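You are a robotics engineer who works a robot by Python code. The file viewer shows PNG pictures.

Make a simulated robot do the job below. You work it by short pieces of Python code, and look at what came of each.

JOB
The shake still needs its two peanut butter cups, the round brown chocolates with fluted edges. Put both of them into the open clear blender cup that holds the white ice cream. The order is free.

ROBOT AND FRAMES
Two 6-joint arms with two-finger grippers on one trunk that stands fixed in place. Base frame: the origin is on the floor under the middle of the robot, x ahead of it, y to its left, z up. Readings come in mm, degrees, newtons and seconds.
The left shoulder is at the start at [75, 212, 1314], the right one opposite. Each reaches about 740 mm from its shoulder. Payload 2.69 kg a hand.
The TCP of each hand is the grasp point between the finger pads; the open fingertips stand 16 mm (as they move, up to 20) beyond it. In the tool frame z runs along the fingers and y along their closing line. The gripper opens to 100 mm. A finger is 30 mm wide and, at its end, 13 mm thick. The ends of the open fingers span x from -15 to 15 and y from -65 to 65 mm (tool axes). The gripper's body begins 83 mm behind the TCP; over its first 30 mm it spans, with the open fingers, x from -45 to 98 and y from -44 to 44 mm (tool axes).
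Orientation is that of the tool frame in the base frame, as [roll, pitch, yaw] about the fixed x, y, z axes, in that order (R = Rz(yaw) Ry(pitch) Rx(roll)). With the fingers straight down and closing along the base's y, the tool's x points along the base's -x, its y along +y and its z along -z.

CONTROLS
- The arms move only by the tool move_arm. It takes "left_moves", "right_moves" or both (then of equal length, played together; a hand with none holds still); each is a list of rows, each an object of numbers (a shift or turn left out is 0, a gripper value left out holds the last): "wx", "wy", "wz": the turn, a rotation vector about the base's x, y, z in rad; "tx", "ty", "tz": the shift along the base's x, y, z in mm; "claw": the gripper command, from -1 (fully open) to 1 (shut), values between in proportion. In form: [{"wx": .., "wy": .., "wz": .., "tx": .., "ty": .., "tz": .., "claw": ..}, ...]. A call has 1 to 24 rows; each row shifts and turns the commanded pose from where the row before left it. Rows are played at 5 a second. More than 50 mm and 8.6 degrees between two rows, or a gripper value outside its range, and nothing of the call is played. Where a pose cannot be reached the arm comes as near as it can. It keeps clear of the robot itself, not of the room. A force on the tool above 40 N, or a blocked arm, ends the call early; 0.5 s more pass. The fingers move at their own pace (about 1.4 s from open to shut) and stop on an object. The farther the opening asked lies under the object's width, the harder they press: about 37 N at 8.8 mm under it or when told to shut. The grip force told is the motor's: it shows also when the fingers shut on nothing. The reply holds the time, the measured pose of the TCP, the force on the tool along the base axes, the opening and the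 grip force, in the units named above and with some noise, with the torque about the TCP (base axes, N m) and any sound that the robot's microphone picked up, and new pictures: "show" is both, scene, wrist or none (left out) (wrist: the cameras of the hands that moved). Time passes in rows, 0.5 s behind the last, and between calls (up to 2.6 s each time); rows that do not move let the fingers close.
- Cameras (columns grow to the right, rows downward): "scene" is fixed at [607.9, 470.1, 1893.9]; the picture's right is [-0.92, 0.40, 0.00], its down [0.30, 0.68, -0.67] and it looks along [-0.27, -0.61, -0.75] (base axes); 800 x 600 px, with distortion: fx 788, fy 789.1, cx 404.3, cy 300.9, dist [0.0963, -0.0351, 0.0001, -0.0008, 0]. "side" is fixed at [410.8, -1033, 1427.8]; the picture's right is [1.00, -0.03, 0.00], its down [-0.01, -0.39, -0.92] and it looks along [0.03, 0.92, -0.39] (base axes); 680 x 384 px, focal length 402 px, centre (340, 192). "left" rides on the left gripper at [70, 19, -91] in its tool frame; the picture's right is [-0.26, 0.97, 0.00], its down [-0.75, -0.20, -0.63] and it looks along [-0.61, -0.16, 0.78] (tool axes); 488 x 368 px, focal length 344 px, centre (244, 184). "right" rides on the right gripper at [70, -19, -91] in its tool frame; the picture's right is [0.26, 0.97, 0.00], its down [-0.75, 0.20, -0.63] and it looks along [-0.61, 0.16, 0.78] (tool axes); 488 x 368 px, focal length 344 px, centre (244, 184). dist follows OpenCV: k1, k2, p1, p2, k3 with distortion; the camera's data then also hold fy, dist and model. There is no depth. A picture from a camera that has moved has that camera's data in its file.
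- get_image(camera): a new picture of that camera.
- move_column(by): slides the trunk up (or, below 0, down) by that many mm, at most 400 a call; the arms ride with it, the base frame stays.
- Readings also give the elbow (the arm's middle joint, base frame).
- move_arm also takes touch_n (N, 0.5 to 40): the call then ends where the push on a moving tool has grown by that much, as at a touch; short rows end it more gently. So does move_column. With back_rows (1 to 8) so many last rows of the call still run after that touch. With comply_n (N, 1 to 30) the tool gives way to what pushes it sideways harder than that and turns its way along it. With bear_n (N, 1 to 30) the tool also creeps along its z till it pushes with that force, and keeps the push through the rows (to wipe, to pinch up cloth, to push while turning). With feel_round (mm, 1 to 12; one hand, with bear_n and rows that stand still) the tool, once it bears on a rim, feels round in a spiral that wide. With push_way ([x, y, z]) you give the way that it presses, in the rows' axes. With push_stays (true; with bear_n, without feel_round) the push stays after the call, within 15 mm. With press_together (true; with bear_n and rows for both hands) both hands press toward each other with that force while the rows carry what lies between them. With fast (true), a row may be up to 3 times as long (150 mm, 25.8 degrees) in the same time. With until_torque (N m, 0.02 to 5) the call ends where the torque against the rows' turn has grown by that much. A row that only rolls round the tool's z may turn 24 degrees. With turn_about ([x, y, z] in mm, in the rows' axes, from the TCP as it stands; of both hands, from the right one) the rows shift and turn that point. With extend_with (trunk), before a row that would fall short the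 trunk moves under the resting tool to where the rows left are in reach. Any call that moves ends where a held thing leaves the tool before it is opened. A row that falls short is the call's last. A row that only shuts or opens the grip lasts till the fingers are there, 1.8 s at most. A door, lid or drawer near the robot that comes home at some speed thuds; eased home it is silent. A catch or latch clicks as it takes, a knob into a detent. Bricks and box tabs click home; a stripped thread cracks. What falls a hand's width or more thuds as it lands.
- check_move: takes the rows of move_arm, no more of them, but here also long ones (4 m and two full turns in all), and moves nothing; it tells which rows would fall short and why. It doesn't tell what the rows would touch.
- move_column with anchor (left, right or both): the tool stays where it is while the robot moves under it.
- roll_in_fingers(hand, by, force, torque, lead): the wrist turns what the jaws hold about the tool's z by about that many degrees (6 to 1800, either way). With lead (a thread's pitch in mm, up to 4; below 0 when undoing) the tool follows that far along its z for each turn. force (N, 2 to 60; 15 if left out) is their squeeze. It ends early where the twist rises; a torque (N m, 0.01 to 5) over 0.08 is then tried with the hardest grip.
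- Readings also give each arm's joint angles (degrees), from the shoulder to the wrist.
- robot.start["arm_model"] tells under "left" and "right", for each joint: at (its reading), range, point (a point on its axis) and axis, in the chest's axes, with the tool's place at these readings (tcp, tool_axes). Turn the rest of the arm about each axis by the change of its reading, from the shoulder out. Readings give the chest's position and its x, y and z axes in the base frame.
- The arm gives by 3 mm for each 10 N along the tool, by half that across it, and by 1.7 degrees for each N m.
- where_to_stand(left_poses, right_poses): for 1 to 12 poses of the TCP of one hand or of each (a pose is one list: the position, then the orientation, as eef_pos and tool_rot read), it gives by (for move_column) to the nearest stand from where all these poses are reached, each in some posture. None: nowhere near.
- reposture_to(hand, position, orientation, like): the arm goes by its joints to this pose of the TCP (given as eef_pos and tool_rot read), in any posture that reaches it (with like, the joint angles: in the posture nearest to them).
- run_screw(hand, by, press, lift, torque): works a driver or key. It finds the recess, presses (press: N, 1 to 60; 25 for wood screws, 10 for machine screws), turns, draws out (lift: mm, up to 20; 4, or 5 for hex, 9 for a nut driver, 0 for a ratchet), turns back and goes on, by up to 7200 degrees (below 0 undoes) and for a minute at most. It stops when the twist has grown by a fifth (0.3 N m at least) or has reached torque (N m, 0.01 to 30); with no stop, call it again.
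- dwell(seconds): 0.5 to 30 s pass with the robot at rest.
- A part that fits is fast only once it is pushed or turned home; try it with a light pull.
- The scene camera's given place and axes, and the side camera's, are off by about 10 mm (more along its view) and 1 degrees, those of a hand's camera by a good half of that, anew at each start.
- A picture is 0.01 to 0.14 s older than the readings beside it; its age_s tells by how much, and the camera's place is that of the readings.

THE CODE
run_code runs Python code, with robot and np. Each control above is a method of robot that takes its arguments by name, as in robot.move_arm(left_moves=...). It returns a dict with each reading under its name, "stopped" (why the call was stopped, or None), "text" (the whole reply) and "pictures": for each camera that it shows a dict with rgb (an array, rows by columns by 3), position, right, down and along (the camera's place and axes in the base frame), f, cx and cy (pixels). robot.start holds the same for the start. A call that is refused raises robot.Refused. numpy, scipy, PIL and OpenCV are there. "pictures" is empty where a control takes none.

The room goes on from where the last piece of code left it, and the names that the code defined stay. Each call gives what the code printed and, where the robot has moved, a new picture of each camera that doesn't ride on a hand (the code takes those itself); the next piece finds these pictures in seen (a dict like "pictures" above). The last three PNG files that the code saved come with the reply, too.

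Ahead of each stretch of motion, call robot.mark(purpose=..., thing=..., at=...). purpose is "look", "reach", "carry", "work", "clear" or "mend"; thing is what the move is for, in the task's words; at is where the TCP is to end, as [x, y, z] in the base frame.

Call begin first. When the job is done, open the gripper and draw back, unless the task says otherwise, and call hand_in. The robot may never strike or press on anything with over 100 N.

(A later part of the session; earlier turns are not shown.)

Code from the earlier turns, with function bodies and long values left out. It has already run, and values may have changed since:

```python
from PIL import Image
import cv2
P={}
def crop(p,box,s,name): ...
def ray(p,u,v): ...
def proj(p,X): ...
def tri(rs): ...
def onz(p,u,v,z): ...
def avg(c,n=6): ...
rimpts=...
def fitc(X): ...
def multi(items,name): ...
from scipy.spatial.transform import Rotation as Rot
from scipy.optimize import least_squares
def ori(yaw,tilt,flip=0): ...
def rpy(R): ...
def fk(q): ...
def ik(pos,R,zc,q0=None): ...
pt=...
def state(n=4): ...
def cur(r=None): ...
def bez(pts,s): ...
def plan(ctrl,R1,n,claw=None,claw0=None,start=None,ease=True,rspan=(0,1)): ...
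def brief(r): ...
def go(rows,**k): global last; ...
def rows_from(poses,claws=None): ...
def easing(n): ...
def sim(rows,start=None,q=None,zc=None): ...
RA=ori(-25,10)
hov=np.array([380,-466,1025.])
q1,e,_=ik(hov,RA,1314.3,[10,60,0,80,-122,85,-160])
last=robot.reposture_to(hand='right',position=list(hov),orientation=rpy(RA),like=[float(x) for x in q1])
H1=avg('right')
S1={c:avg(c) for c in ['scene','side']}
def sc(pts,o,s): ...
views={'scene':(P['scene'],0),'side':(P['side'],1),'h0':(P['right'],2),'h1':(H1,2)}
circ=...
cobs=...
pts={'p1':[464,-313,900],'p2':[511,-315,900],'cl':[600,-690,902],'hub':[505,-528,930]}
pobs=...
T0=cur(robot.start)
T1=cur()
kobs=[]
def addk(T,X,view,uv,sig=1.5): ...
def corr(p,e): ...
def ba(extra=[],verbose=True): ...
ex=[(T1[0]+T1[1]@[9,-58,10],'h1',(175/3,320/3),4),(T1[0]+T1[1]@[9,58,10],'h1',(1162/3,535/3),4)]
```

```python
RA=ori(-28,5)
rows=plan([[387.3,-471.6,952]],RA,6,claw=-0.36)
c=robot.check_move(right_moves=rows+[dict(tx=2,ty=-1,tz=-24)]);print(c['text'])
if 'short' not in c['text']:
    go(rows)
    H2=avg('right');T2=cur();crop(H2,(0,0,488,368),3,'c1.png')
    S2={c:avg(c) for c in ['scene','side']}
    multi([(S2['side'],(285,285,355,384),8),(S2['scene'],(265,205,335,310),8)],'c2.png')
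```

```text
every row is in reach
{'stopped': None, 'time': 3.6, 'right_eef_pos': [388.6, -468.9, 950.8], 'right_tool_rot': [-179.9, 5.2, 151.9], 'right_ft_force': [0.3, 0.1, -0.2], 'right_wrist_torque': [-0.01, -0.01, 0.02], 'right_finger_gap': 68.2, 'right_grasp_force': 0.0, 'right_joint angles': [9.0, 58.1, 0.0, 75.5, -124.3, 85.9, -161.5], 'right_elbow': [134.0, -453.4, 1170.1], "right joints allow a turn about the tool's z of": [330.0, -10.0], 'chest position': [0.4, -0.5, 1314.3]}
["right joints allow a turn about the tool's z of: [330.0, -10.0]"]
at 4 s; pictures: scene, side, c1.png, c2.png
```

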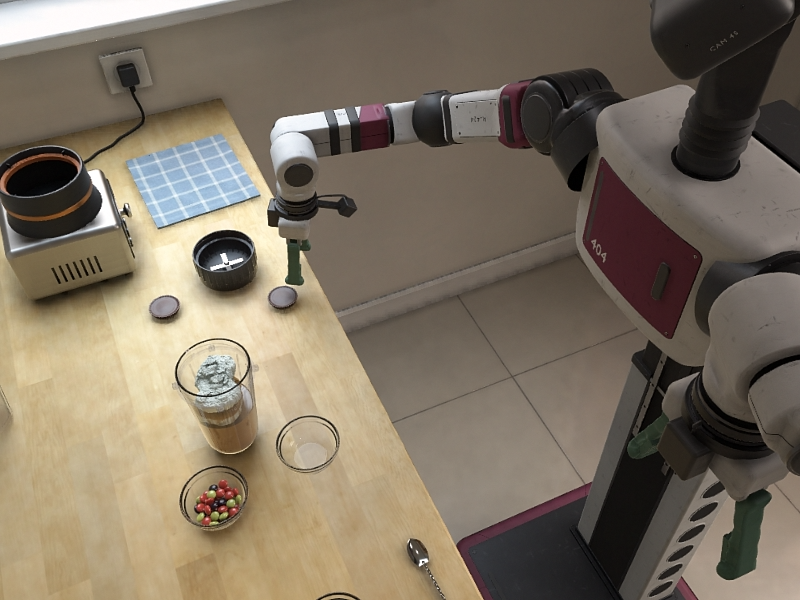

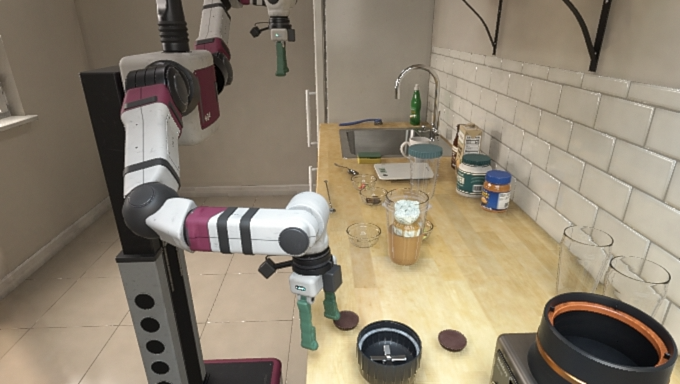

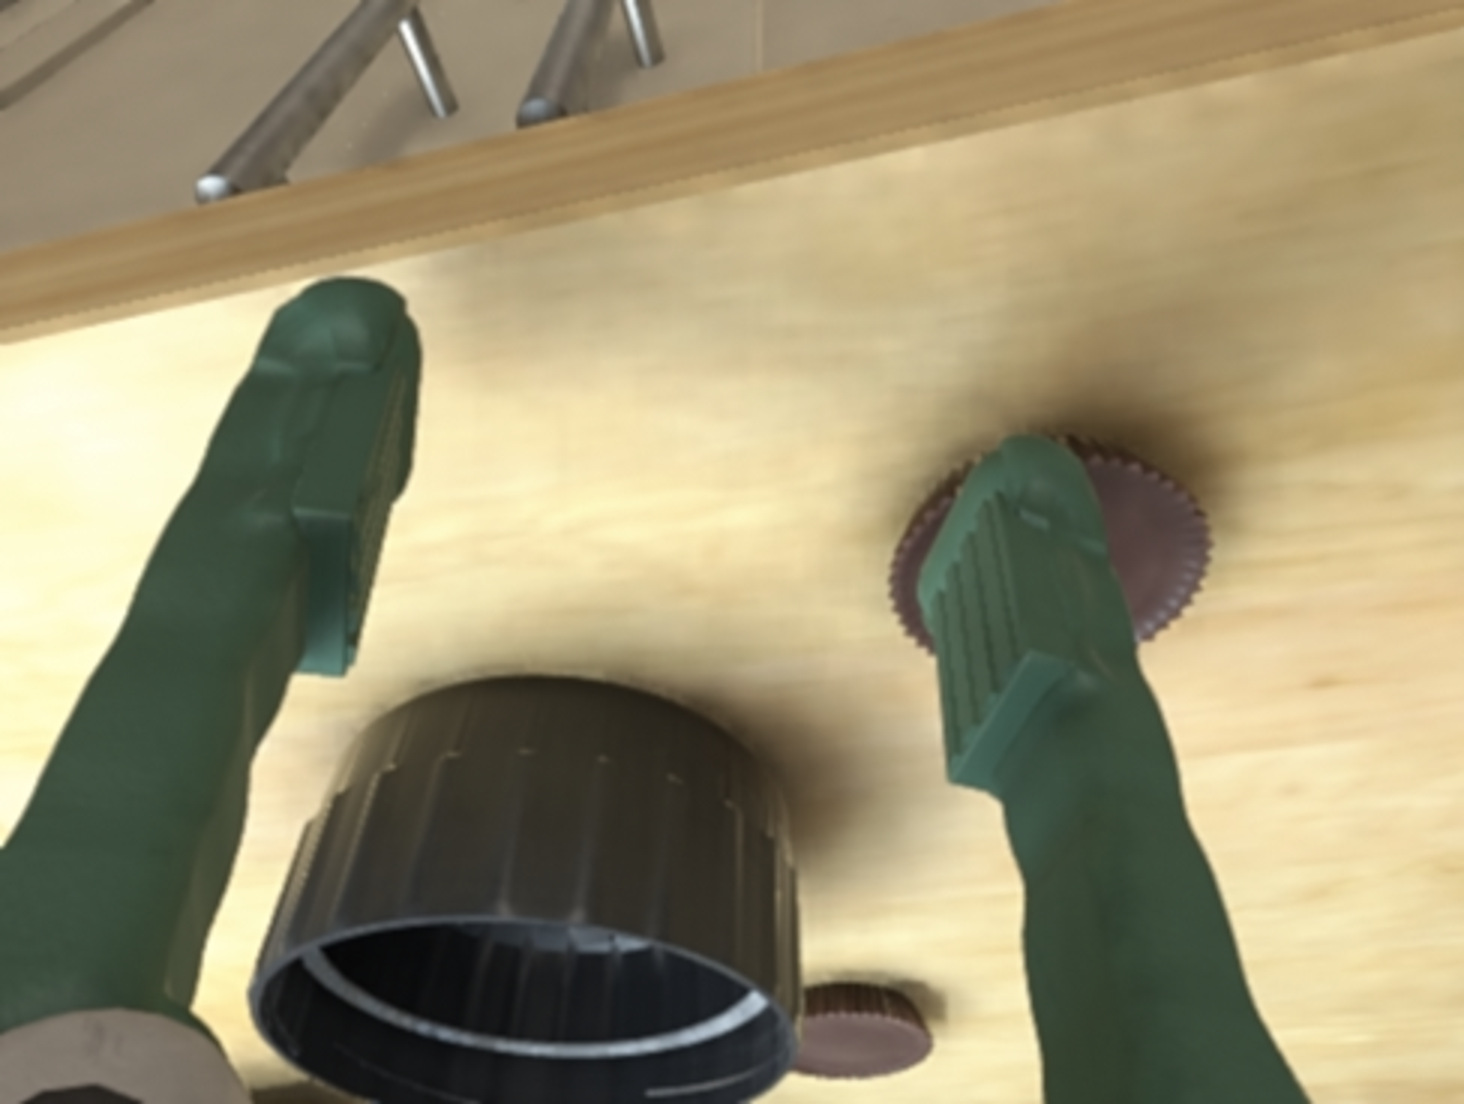

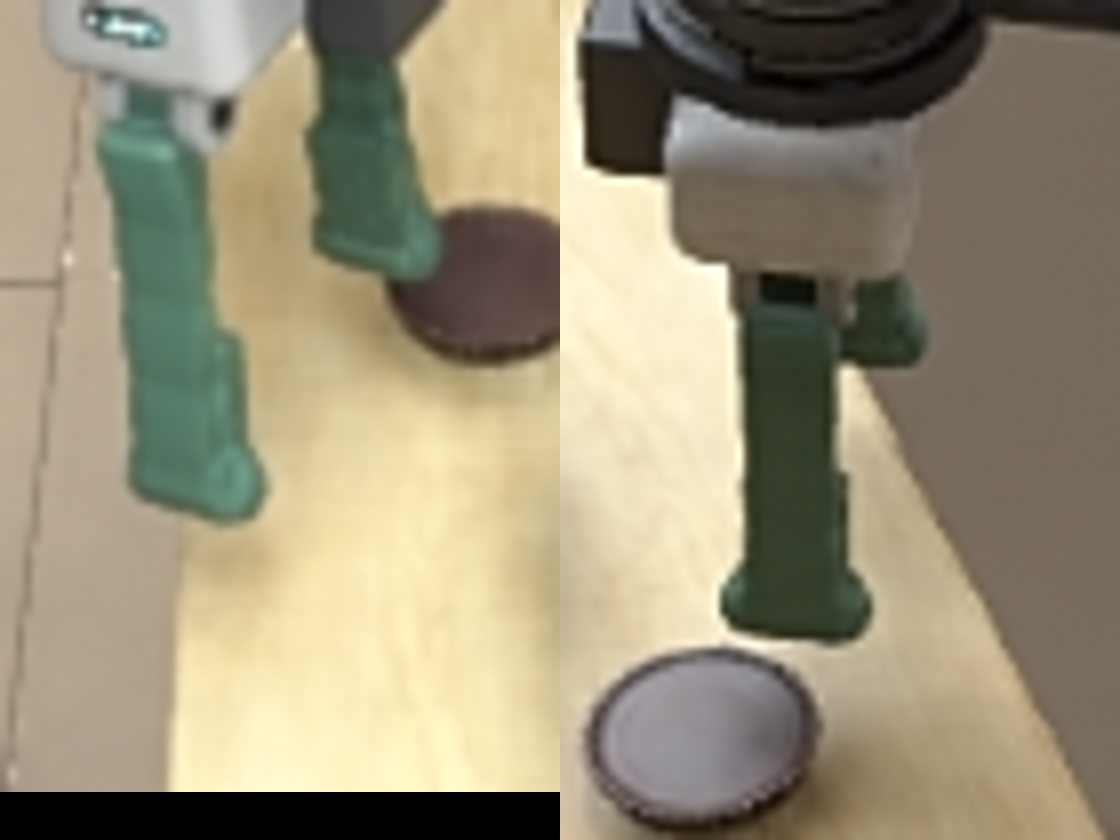

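```python
views['h2']=(H2,2)
circ['A2']=[432,-430,919,25]
cobs+=[('A2','h2',sc([(889,580),(912,520),(965,468),(1110,458),(1180,485),(1214,542),(1190,600),(1145,640),(925,648),(897,615)],(0,0),3)),
('A2','scene',sc([(24,745),(60,678),(155,646),(235,672),(263,720),(225,785),(130,816),(55,795)],(265,205),8)),
('lid','h2',sc([(249,995),(310,942),(480,914),(680,952),(797,1040),(300,1068)],(0,0),3)),
('B','h2',sc([(840,1011),(900,1018),(933,1042),(905,1070),(845,1079),(800,1073)],(0,0),3))]
E,C,Q,V=ba(ex)
crop(S2['side'],(320,300,380,345),10,'c1.png')
d=np.abs(S2['scene']['rgb'].astype(int)-P['scene']['rgb']).max(2);Image.fromarray(np.clip(d*4,0,255).astype(np.uint8)).save('c2.png')
```

```text
rms 0.89
[[  3.5    1.42 -24.51   0.25  -0.02   0.58]
 [  0.62  -6.6   -7.16   0.1   -0.27   0.62]
 [  3.72  -0.18  -3.4    0.37   0.12   0.1 ]]
A [ 390.7 -472.6  917.8   25.3] [1.  1.2 1.4 0.1]
B [ 622.1 -485.5  917.7   25.2] [1.6 1.6 1.4 0.2]
rim [ 586.7 -201.2 1072.2   47.4] [1.6 1.7 1.5 0.3]
lid [ 501.2 -531.   959.2   52. ] [1.2 1.4 1.2 0.3]
bowl [ 495.5 -119.8  943.1   45. ] [1.7 1.6 2.1 0.4]
A2 [ 434.8 -423.6  917.9   25.2] [1.2 1.2 1.4 0.2]
p1 [ 459.8 -311.7  907.5]
p2 [ 507.6 -313.4  907.5]
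cl [ 589.2 -689.   911.9]
hub [ 501.3 -531.8  929.2]
[[-0.6, -0.0], [-0.2, -0.8], [0.1, -0.5], [-0.3, 0.7], [-0.3, -0.1], [-0.7, 0.4], [-0.8, -0.7], [3.3, 0.0], [-6.0, 0.5]]
at 4 s; pictures: c1.png, c2.png
```

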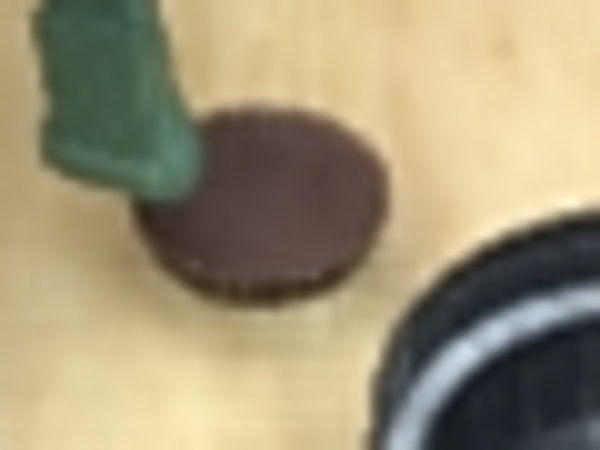

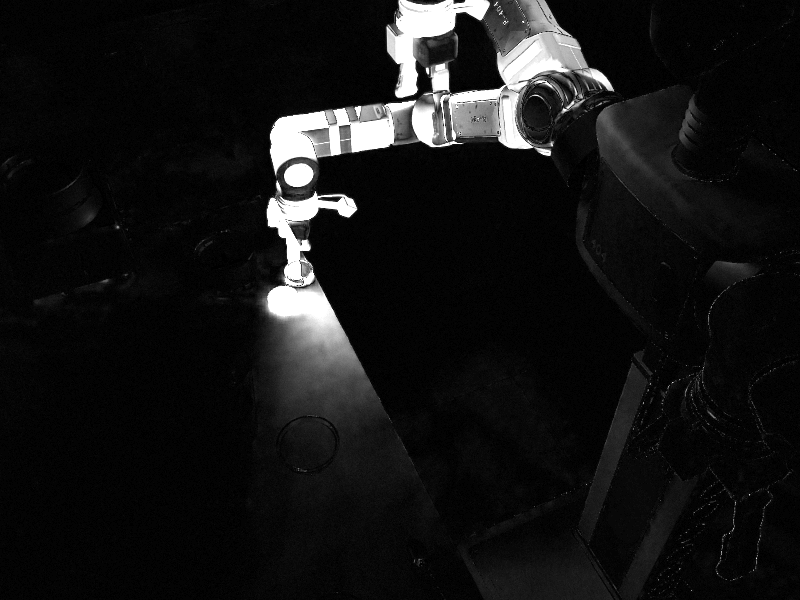

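```python
def avg2(c='right',n=10):
    rs=[robot.get_image(camera=c) for i in range(n)]
    ps=[r['pictures'][c] for r in rs]
    p=dict(ps[0]); p['rgb']=np.mean([q['rgb'].astype(float) for q in ps],0).round().astype(np.uint8)
    for k in ['position','right','down','along']: p[k]=np.mean([q[k] for q in ps],0)
    return p,rs
H2b,rs=avg2()
print(rs[0]['text']);print([r['pictures']['right']['position'] for r in rs]);print(H2['position'],H2['along'],H2b['along'])
g=lambda p:cv2.cvtColor(p['rgb'],cv2.COLOR_RGB2GRAY).astype(np.float32)
print(cv2.phaseCorrelate(g(H2)[220:368,90:320],g(H2b)[220:368,90:320]))
crop(H2b,(0,0,488,368),3,'c1.png')
```

```text
taken
[array([ 310.2, -447.7, 1035.4]), array([ 310.2, -447.7, 1035.4]), array([ 310.2, -447.7, 1035.4]), array([ 310.2, -447.7, 1035.4]), array([ 310.2, -447.7, 1035.4]), array([ 310.2, -447.7, 1035.4]), array([ 310.2, -447.7, 1035.4]), array([ 310.2, -447.7, 1035.4]), array([ 310.2, -447.7, 1035.4]), array([ 310.2, -447.7, 1035.4])]
[ 310.2 -447.7 1035.4] [ 0.6717 -0.1762 -0.7197] [ 0.6717 -0.1762 -0.7197]
((-0.0063039403104880876, -0.0004549495733101594), 0.9977997065650093)
at 4 s; pictures: c1.png
```

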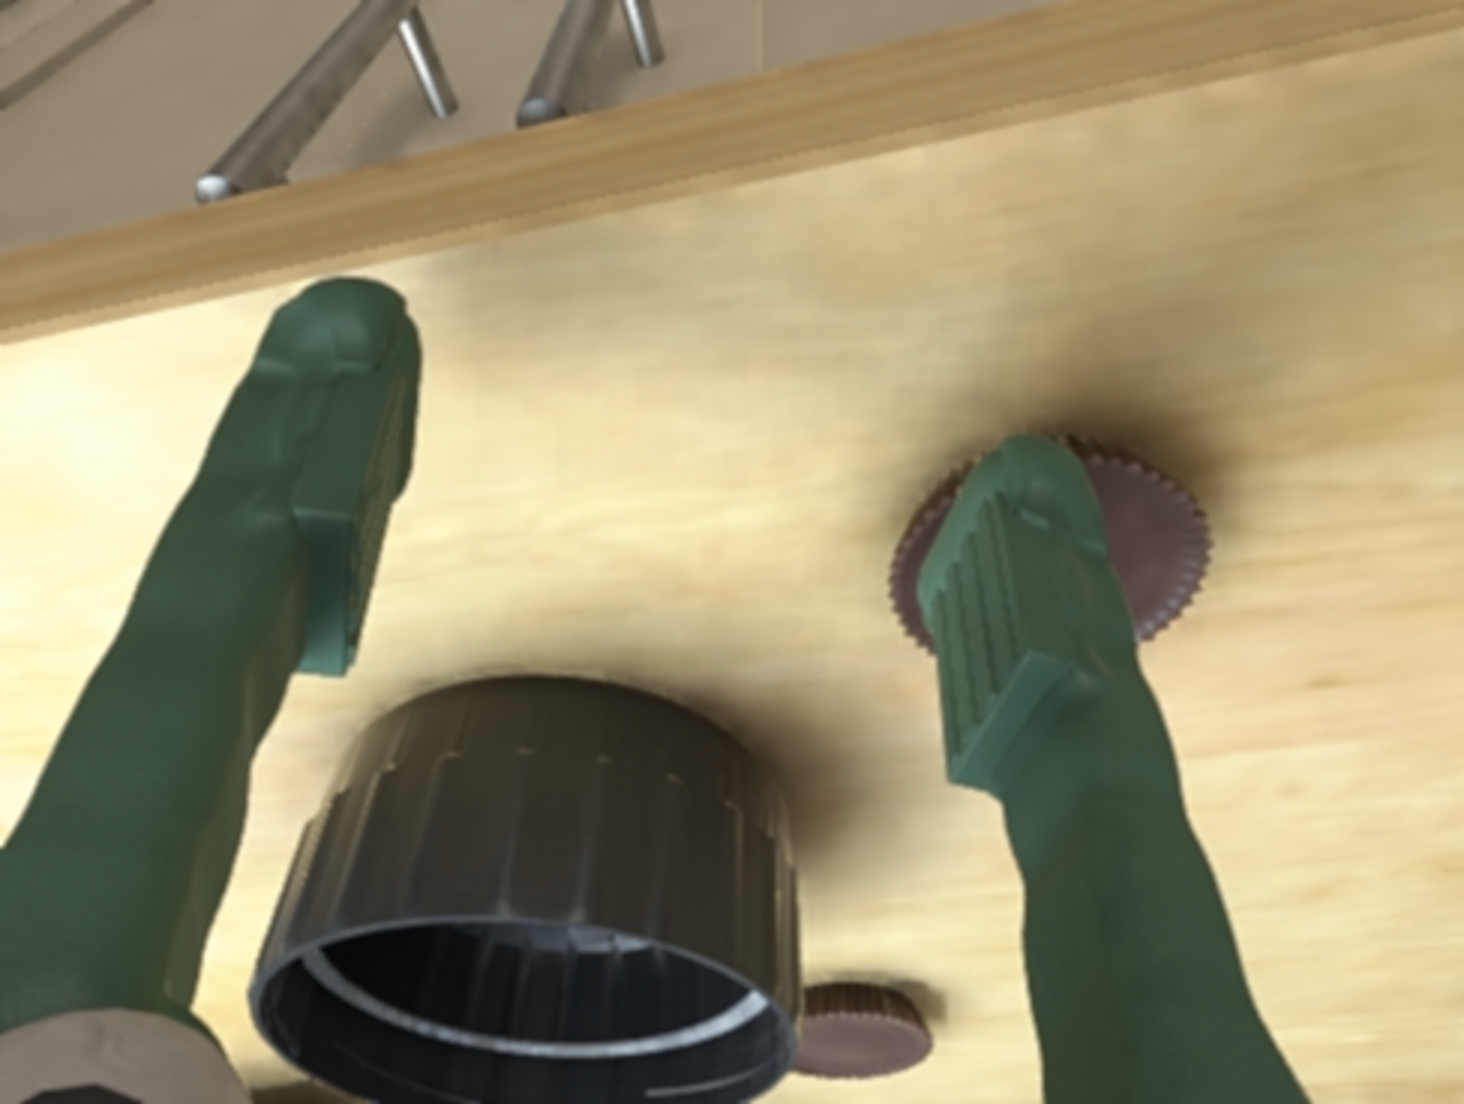

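```python
def ba(extra=[],zt=None):
    hv=[k for k in views if views[k][1]==2]
    n1=18+4*len(circ);n2=n1+3*len(pts)
    x0=np.r_[np.zeros(18),np.ravel(list(circ.values())),np.ravel(list(pts.values())),np.zeros(6*len(hv))]
    def un(x):
        E=x[:18].reshape(3,6);C=dict(zip(circ,x[18:n1].reshape(-1,4)));Q=dict(zip(pts,x[n1:n2].reshape(-1,3)));N=dict(zip(hv,x[n2:].reshape(-1,6)))
        return E,C,Q,{k:corr(p,E[i]+N.get(k,0)) for k,(p,i) in views.items()},N
    def f(x):
        E,C,Q,V,N=un(x);r=[]
        for i,(a,b) in enumerate([(np.array([8,8,14]),.7),(np.array([8,8,14]),.7),(4,.4)]): r+=list(E[i,:3]/a)+list(E[i,3:]/np.radians(b))
        for k in N: r+=list(N[k][:3]/.8)+list(N[k][3:]/np.radians(.12))
        for n,v,uv in cobs:
            c=C[n]
            for u in uv:
                o,d=ray(V[v],*u);X=o+d*(c[2]-o[2])/d[2];w=X-c[:3];w/=np.linalg.norm(w)
                a=proj(V[v],c[:3]+w*c[3]);t=proj(V[v],c[:3]+w*c[3]+np.array([-w[1],w[0],0])*.5)-a;t/=np.linalg.norm(t)
                r.append(((a-u)@[t[1],-t[0]])/0.6)
        for n,v,uv in pobs: r+=list((proj(V[v],Q[n])-uv)/0.8)
        for X,v,uv,s in kobs: r+=list((proj(V[v],X)-uv)/s)
        pc=corr(pt,E[2])
        for X,uv in extra: r+=list((proj(pc,X)-uv)/3)
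        r+=[(C['A'][2]-C[k][2])/.2 for k in('B','A2')]+[(C['A'][3]-C[k][3])/.2 for k in('B','A2')]+[(Q['p1'][2]-Q['p2'][2])/.3,(Q['cl'][2]-Q['p1'][2]-3)/2,(C['A'][2]-Q['p1'][2]-10)/1]
        if zt: r.append((Q['p1'][2]-zt)/1)
        return np.array(r)
    s=least_squares(f,x0,x_scale='jac',loss='soft_l1',max_nfev=25);E,C,Q,V,N=un(s.x)
    sd=np.sqrt(np.diag(np.linalg.inv(s.jac.T@s.jac)))
    print('rms',np.sqrt(np.mean(s.fun**2)).round(2));print(np.c_[E[:,:3],np.degrees(E[:,3:])].round(2))
    for k in N: print(k,N[k][:3].round(1),np.degrees(N[k][3:]).round(2))
    for i,k in enumerate(C):print(k,C[k].round(1),sd[18+4*i:22+4*i].round(1))
    for k in Q:print(k,Q[k].round(1))
    return E,C,Q,V
ex=[([9,-58,10],(175/3,320/3)),([9,58,10],(1162/3,535/3))]
E,C,Q,V=ba(ex)
a=C['A2'][:3]
tgt=np.r_[a[:2]-RA[:2,2]*35,952]
p0=cur()[0]
rows=plan([(p0+tgt)/2+[0,0,12],tgt],RA,6)
c=robot.check_move(right_moves=rows+[dict(tx=2,ty=-1,tz=-26)]);print(c['text'],tgt)
if 'short' not in c['text']:
    robot.mark(purpose='reach',thing='near peanut butter cup',at=[float(a[0]),float(a[1]),930])
    go(rows)
    H3=avg('right');T3=cur();crop(H3,(0,0,488,368),3,'c1.png')
```

```text
rms 0.77
[[  2.78  -1.81 -17.12   0.13  -0.03   0.67]
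 [ -0.53  -5.05  -2.95   0.25  -0.2    0.6 ]
 [  5.2   -0.44  -1.13   0.1   -0.03   0.13]]
h0 [-0.1 -0.3 -0.2] [ 0.11 -0.04  0.01]
h1 [-0.2 -0.5 -0.1] [ 0.02  0.04 -0.  ]
h2 [ 0.1  0.6 -0. ] [-0.1  -0.02 -0.01]
A [ 391.  -471.6  919.5   24.9] [1.  1.  1.5 0.2]
B [ 620.6 -484.9  919.5   25. ] [1.8 1.5 1.5 0.2]
rim [ 585.5 -202.1 1073.8   47. ] [1.9 1.6 1.4 0.3]
lid [ 500.6 -529.4  960.2   51.4] [1.3 1.2 1.3 0.3]
bowl [ 495.4 -121.1  945.4   44.7] [1.9 1.6 2.1 0.4]
A2 [ 435.1 -423.6  919.5   24.8] [1.2 1.1 1.5 0.2]
p1 [ 459.7 -311.7  909.6]
p2 [ 507.3 -313.4  909.6]
cl [ 587.8 -686.2  913.7]
hub [ 500.6 -530.3  930.4]
every row is in reach [ 432.4395152  -422.13932427  952.        ]
{'stopped': None, 'time': 5.2, 'right_eef_pos': [432.4, -423.4, 952.5], 'right_tool_rot': [-180.0, 5.1, 151.9], 'right_ft_force': [-0.6, 0.6, 0.0], 'right_wrist_torque': [-0.03, 0.02, 0.0], 'right_finger_gap': 68.2, 'right_grasp_force': 0.1, 'right_joint angles': [18.1, 49.7, 0.0, 74.7, -133.8, 92.5, -158.4], 'right_elbow': [179.5, -423.1, 1147.0], "right joints allow a turn about the tool's z of": [330.0, -10.0], 'chest position': [0.6, -0.5, 1314.3]}
["right joints allow a turn about the tool's z of: [330.0, -10.0]"]
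at 5 s; pictures: scene, side, c1.png
```

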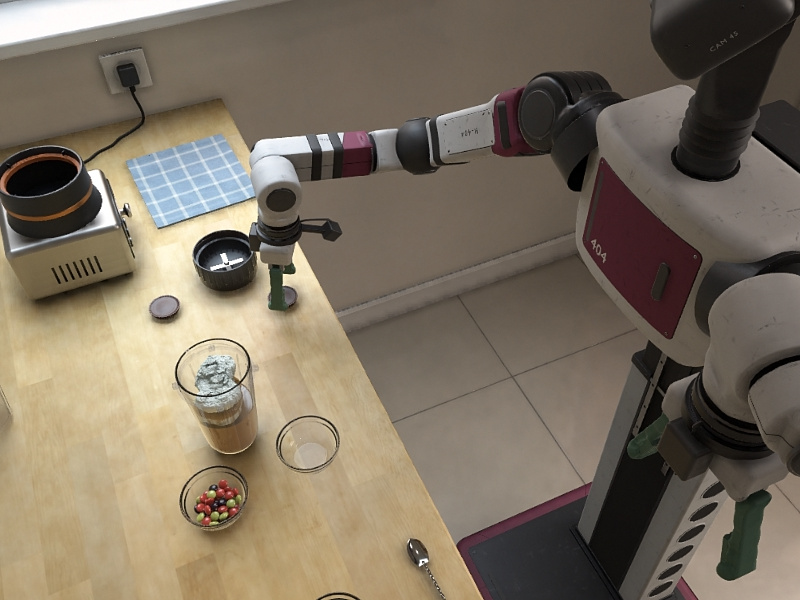

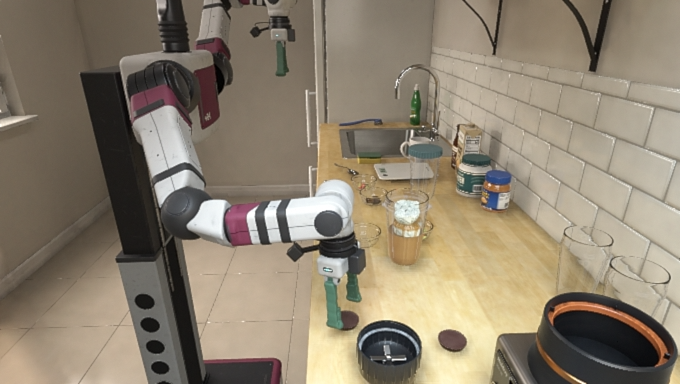

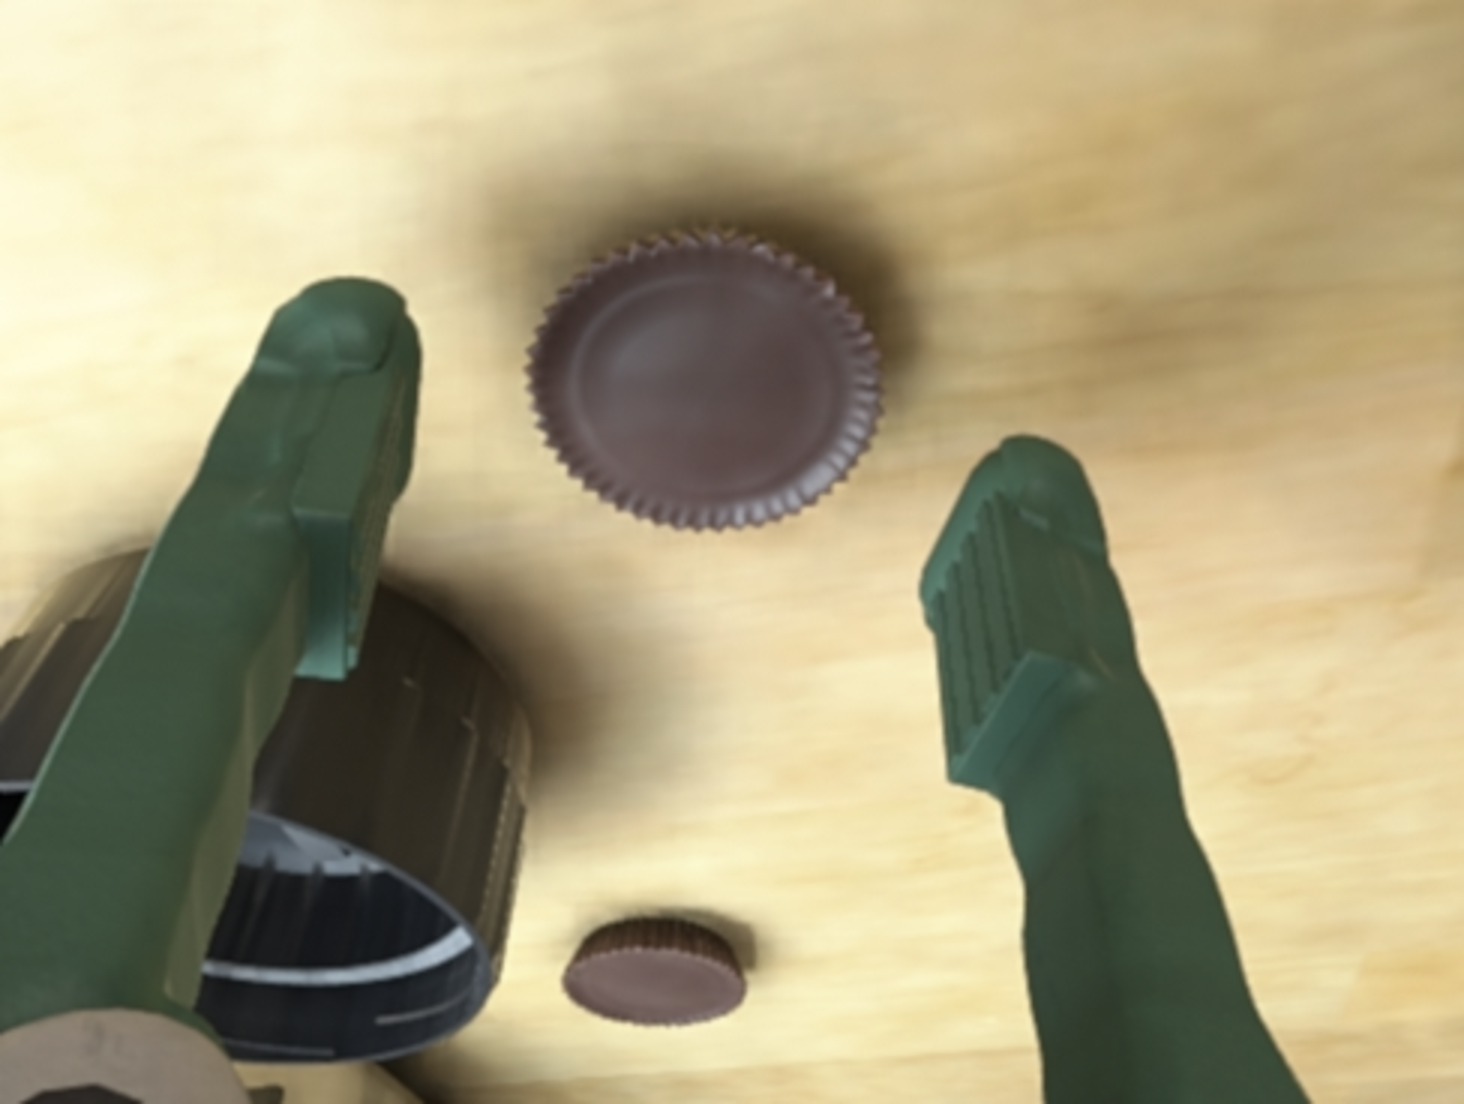

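```python
views['h3']=(H3,2)
cobs+=[('A2','h3',sc([(525,375),(565,288),(700,232),(830,283),(885,395),(835,485),(705,532),(575,480)],(0,0),3)),
('B','h3',sc([(562,980),(595,955),(655,947),(715,958),(748,988),(720,1015),(660,1026),(595,1012)],(0,0),3))]
E,C,Q,V=ba(ex)
a=C['A2'][:3];print('in tool',T3[1].T@(a-T3[0]))
tgt=np.r_[a[:2]-RA[:2,2]*11,930.3]
go(plan([tgt],None,6),touch_n=3)
H4=avg('right',2);crop(H4,(0,0,488,368),2,'c1.png')
```

```text
rms 1.0
[[  1.21  -1.1  -22.58   0.08   0.01   0.68]
 [  0.4   -3.1   -8.65   0.11  -0.15   0.68]
 [  1.91  -1.43   1.59   0.18   0.13   0.14]]
h0 [-0.3 -0.4 -1. ] [ 0.15 -0.1   0.04]
h1 [-0.1 -1.  -0.2] [ 0.09 -0.01  0.04]
h2 [-0.3  0.   1. ] [-0.07 -0.05 -0.1 ]
h3 [ 0.7 -1.5 -0.1] [-0.07 -0.09  0.01]
A [ 392.  -474.8  914.7   25.2] [1.2 2.1 2.  0.2]
B [ 623.2 -488.1  914.5   25.2] [2.1 2.5 2.  0.2]
rim [ 588.1 -204.1 1069.3   47.4] [2.1 2.5 1.9 0.3]
lid [ 502.3 -533.2  955.7   51.7] [1.6 2.3 1.9 0.3]
bowl [ 497.3 -122.3  940.    45.1] [2.1 2.5 2.6 0.4]
A2 [ 437.9 -426.8  913.3   25.3] [1.4 2.1 2.  0.2]
p1 [ 461.3 -313.9  904.3]
p2 [ 509.2 -315.7  904.3]
cl [ 590.2 -690.8  908.3]
hub [ 502.3 -533.8  925.6]
in tool [-2.92437098 -0.37363065 39.63815588]
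{'stopped': None, 'time': 6.7, 'right_eef_pos': [436.3, -426.5, 930.3], 'right_tool_rot': [-180.0, 5.1, 151.9], 'right_ft_force': [0.9, 0.4, -0.5], 'right_wrist_torque': [0.01, 0.0, -0.02], 'right_finger_gap': 68.2, 'right_grasp_force': 0.1, 'right_joint angles': [18.5, 47.5, 0.0, 69.9, -136.1, 89.0, -161.2], 'right_elbow': [181.3, -418.4, 1142.3], "right joints allow a turn about the tool's z of": [330.0, -10.0], 'chest position': [0.6, -0.6, 1314.3]}
["right joints allow a turn about the tool's z of: [330.0, -10.0]"]
at 7 s; pictures: scene, side, c1.png
```

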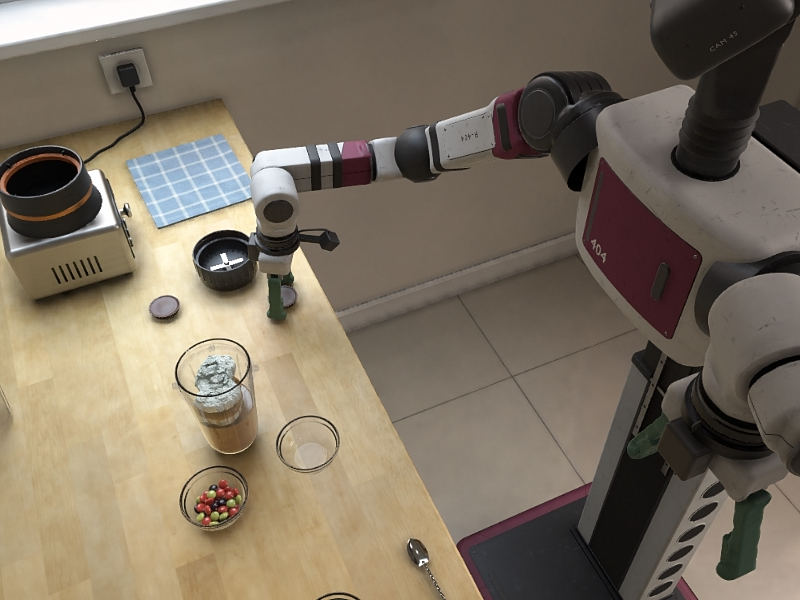

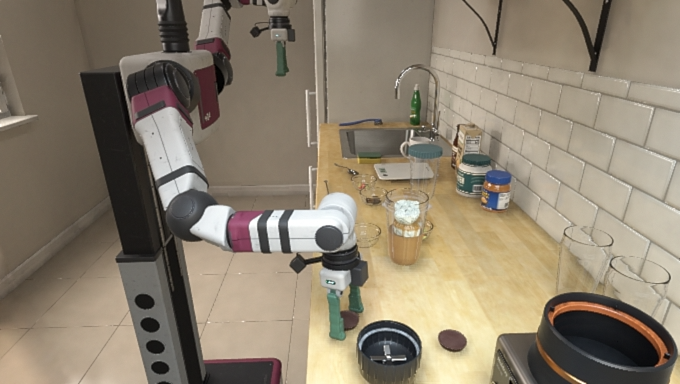

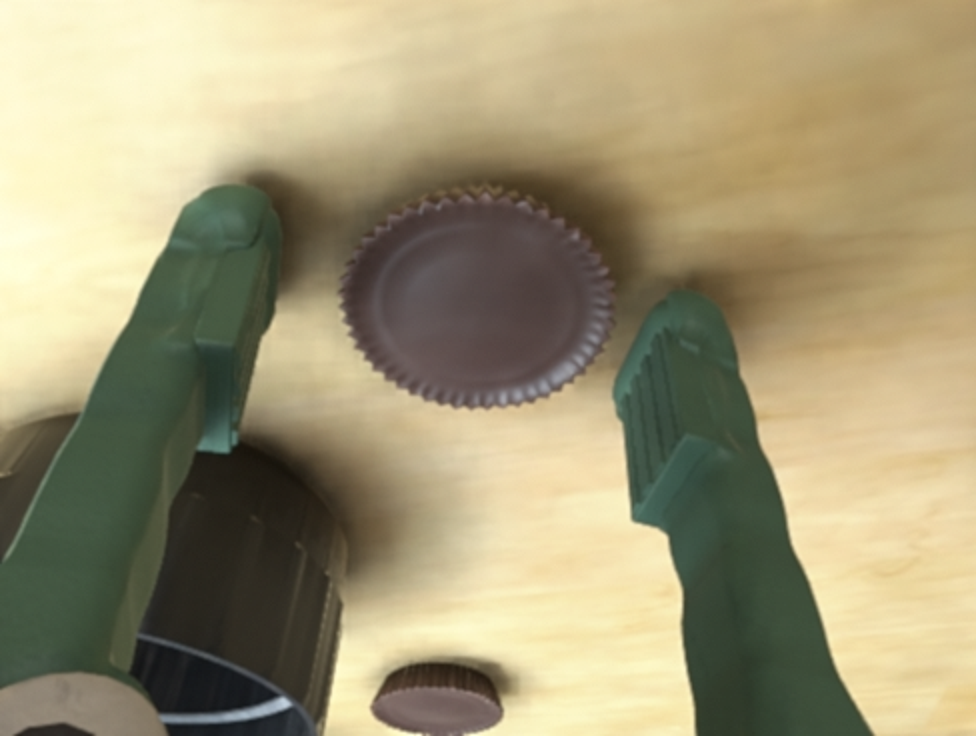

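```python
T4=cur();views['h4']=(H4,2)
cobs=[c for c in cobs if not(c[0]=='A2' and c[1] in('h2','scene'))]
cobs+=[('A2','h4',sc([(338,292),(370,230),(480,193),(575,228),(618,305),(582,372),(472,410),(375,370)],(0,0),2)),
('B','h4',sc([(371,707),(395,690),(437,686),(480,693),(504,713),(480,731),(395,728)],(0,0),2))]
_ls=least_squares
def least_squares(f,x0,**k):
    if 'loss' in k: k=dict(method='lm')
    return _ls(f,x0,**k)
E,C,Q,V=ba(ex)
print('in tool',T4[1].T@(C['A2'][:3]-T4[0]))
S4={c:avg(c) for c in ['scene','side']}
multi([(S4['side'],(320,285,380,350),9),(S4['scene'],(255,265,310,330),9)],'c2.png')
```

```text
rms 0.61
[[  3.66  -3.33 -17.3    0.07  -0.09   0.65]
 [  0.06  -6.28  -3.98   0.17  -0.22   0.6 ]
 [  5.31  -0.84  -0.94   0.01  -0.06   0.15]]
h0 [-0.2 -0.4 -0.2] [ 0.13 -0.05  0.02]
h1 [-0.3 -0.4 -0. ] [ 0.02  0.03 -0.04]
h2 [ 0.2  0.5 -0.1] [-0.1  -0.01  0.02]
h3 [-0.   0.1 -0.2] [-0.01  0.01  0.01]
h4 [ 0.  -0.3  0.1] [-0.02 -0.   -0.  ]
A [ 391.3 -471.8  919.3   25. ] [0.9 0.9 1.2 0.1]
B [ 621.3 -485.   919.3   25. ] [1.5 1.2 1.2 0.2]
rim [ 585.8 -202.4 1073.9   47.1] [1.6 1.3 1.2 0.3]
lid [ 501.1 -529.6  959.7   51.5] [1.1 1.  1.1 0.3]
bowl [ 495.5 -121.6  945.    44.8] [1.6 1.3 1.7 0.3]
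A2 [ 436.8 -423.9  919.3   24.9] [0.9 0.8 1.2 0.2]
p1 [ 460.  -311.9  909.5]
p2 [ 507.7 -313.7  909.5]
cl [ 588.6 -686.8  913.4]
hub [ 500.9 -530.6  930.3]
in tool [ 1.76426849  2.57027698 10.88562029]
at 7 s; pictures: c2.png
```

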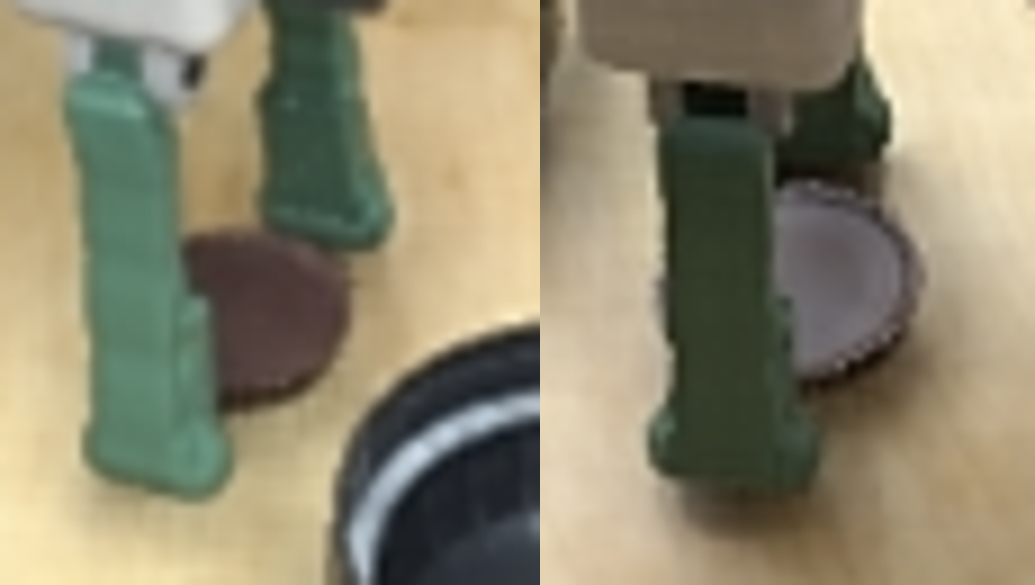

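```python
go([dict(tx=0.3,ty=1.3,tz=-0.7,claw=-0.2),dict(tx=0.2,ty=1.2,tz=-0.6,claw=-0.05),dict(claw=0.11),dict(claw=0.11)])
H5=avg('right',2);crop(H5,(0,0,488,368),2,'c1.png')
```

```text
{'stopped': None, 'time': 8.7, 'right_eef_pos': [436.6, -423.8, 930.8], 'right_tool_rot': [-179.9, 5.2, 151.9], 'right_ft_force': [1.1, -0.7, 2.8], 'right_mean force': [0.06, -0.24, 1.78], 'right_wrist_torque': [-0.03, 0.05, 0.02], 'right_finger_gap': 48.0, 'right_grasp_force': 10.6, 'right_joint angles': [18.4, 47.2, 0.0, 70.3, -136.4, 89.1, -160.9], 'right_elbow': [182.0, -420.9, 1138.6], "right joints allow a turn about the tool's z of": [330.0, -10.0], 'chest position': [0.3, -0.3, 1314.3]}
["right joints allow a turn about the tool's z of: [330.0, -10.0]"]
at 9 s; pictures: scene, side, c1.png
```

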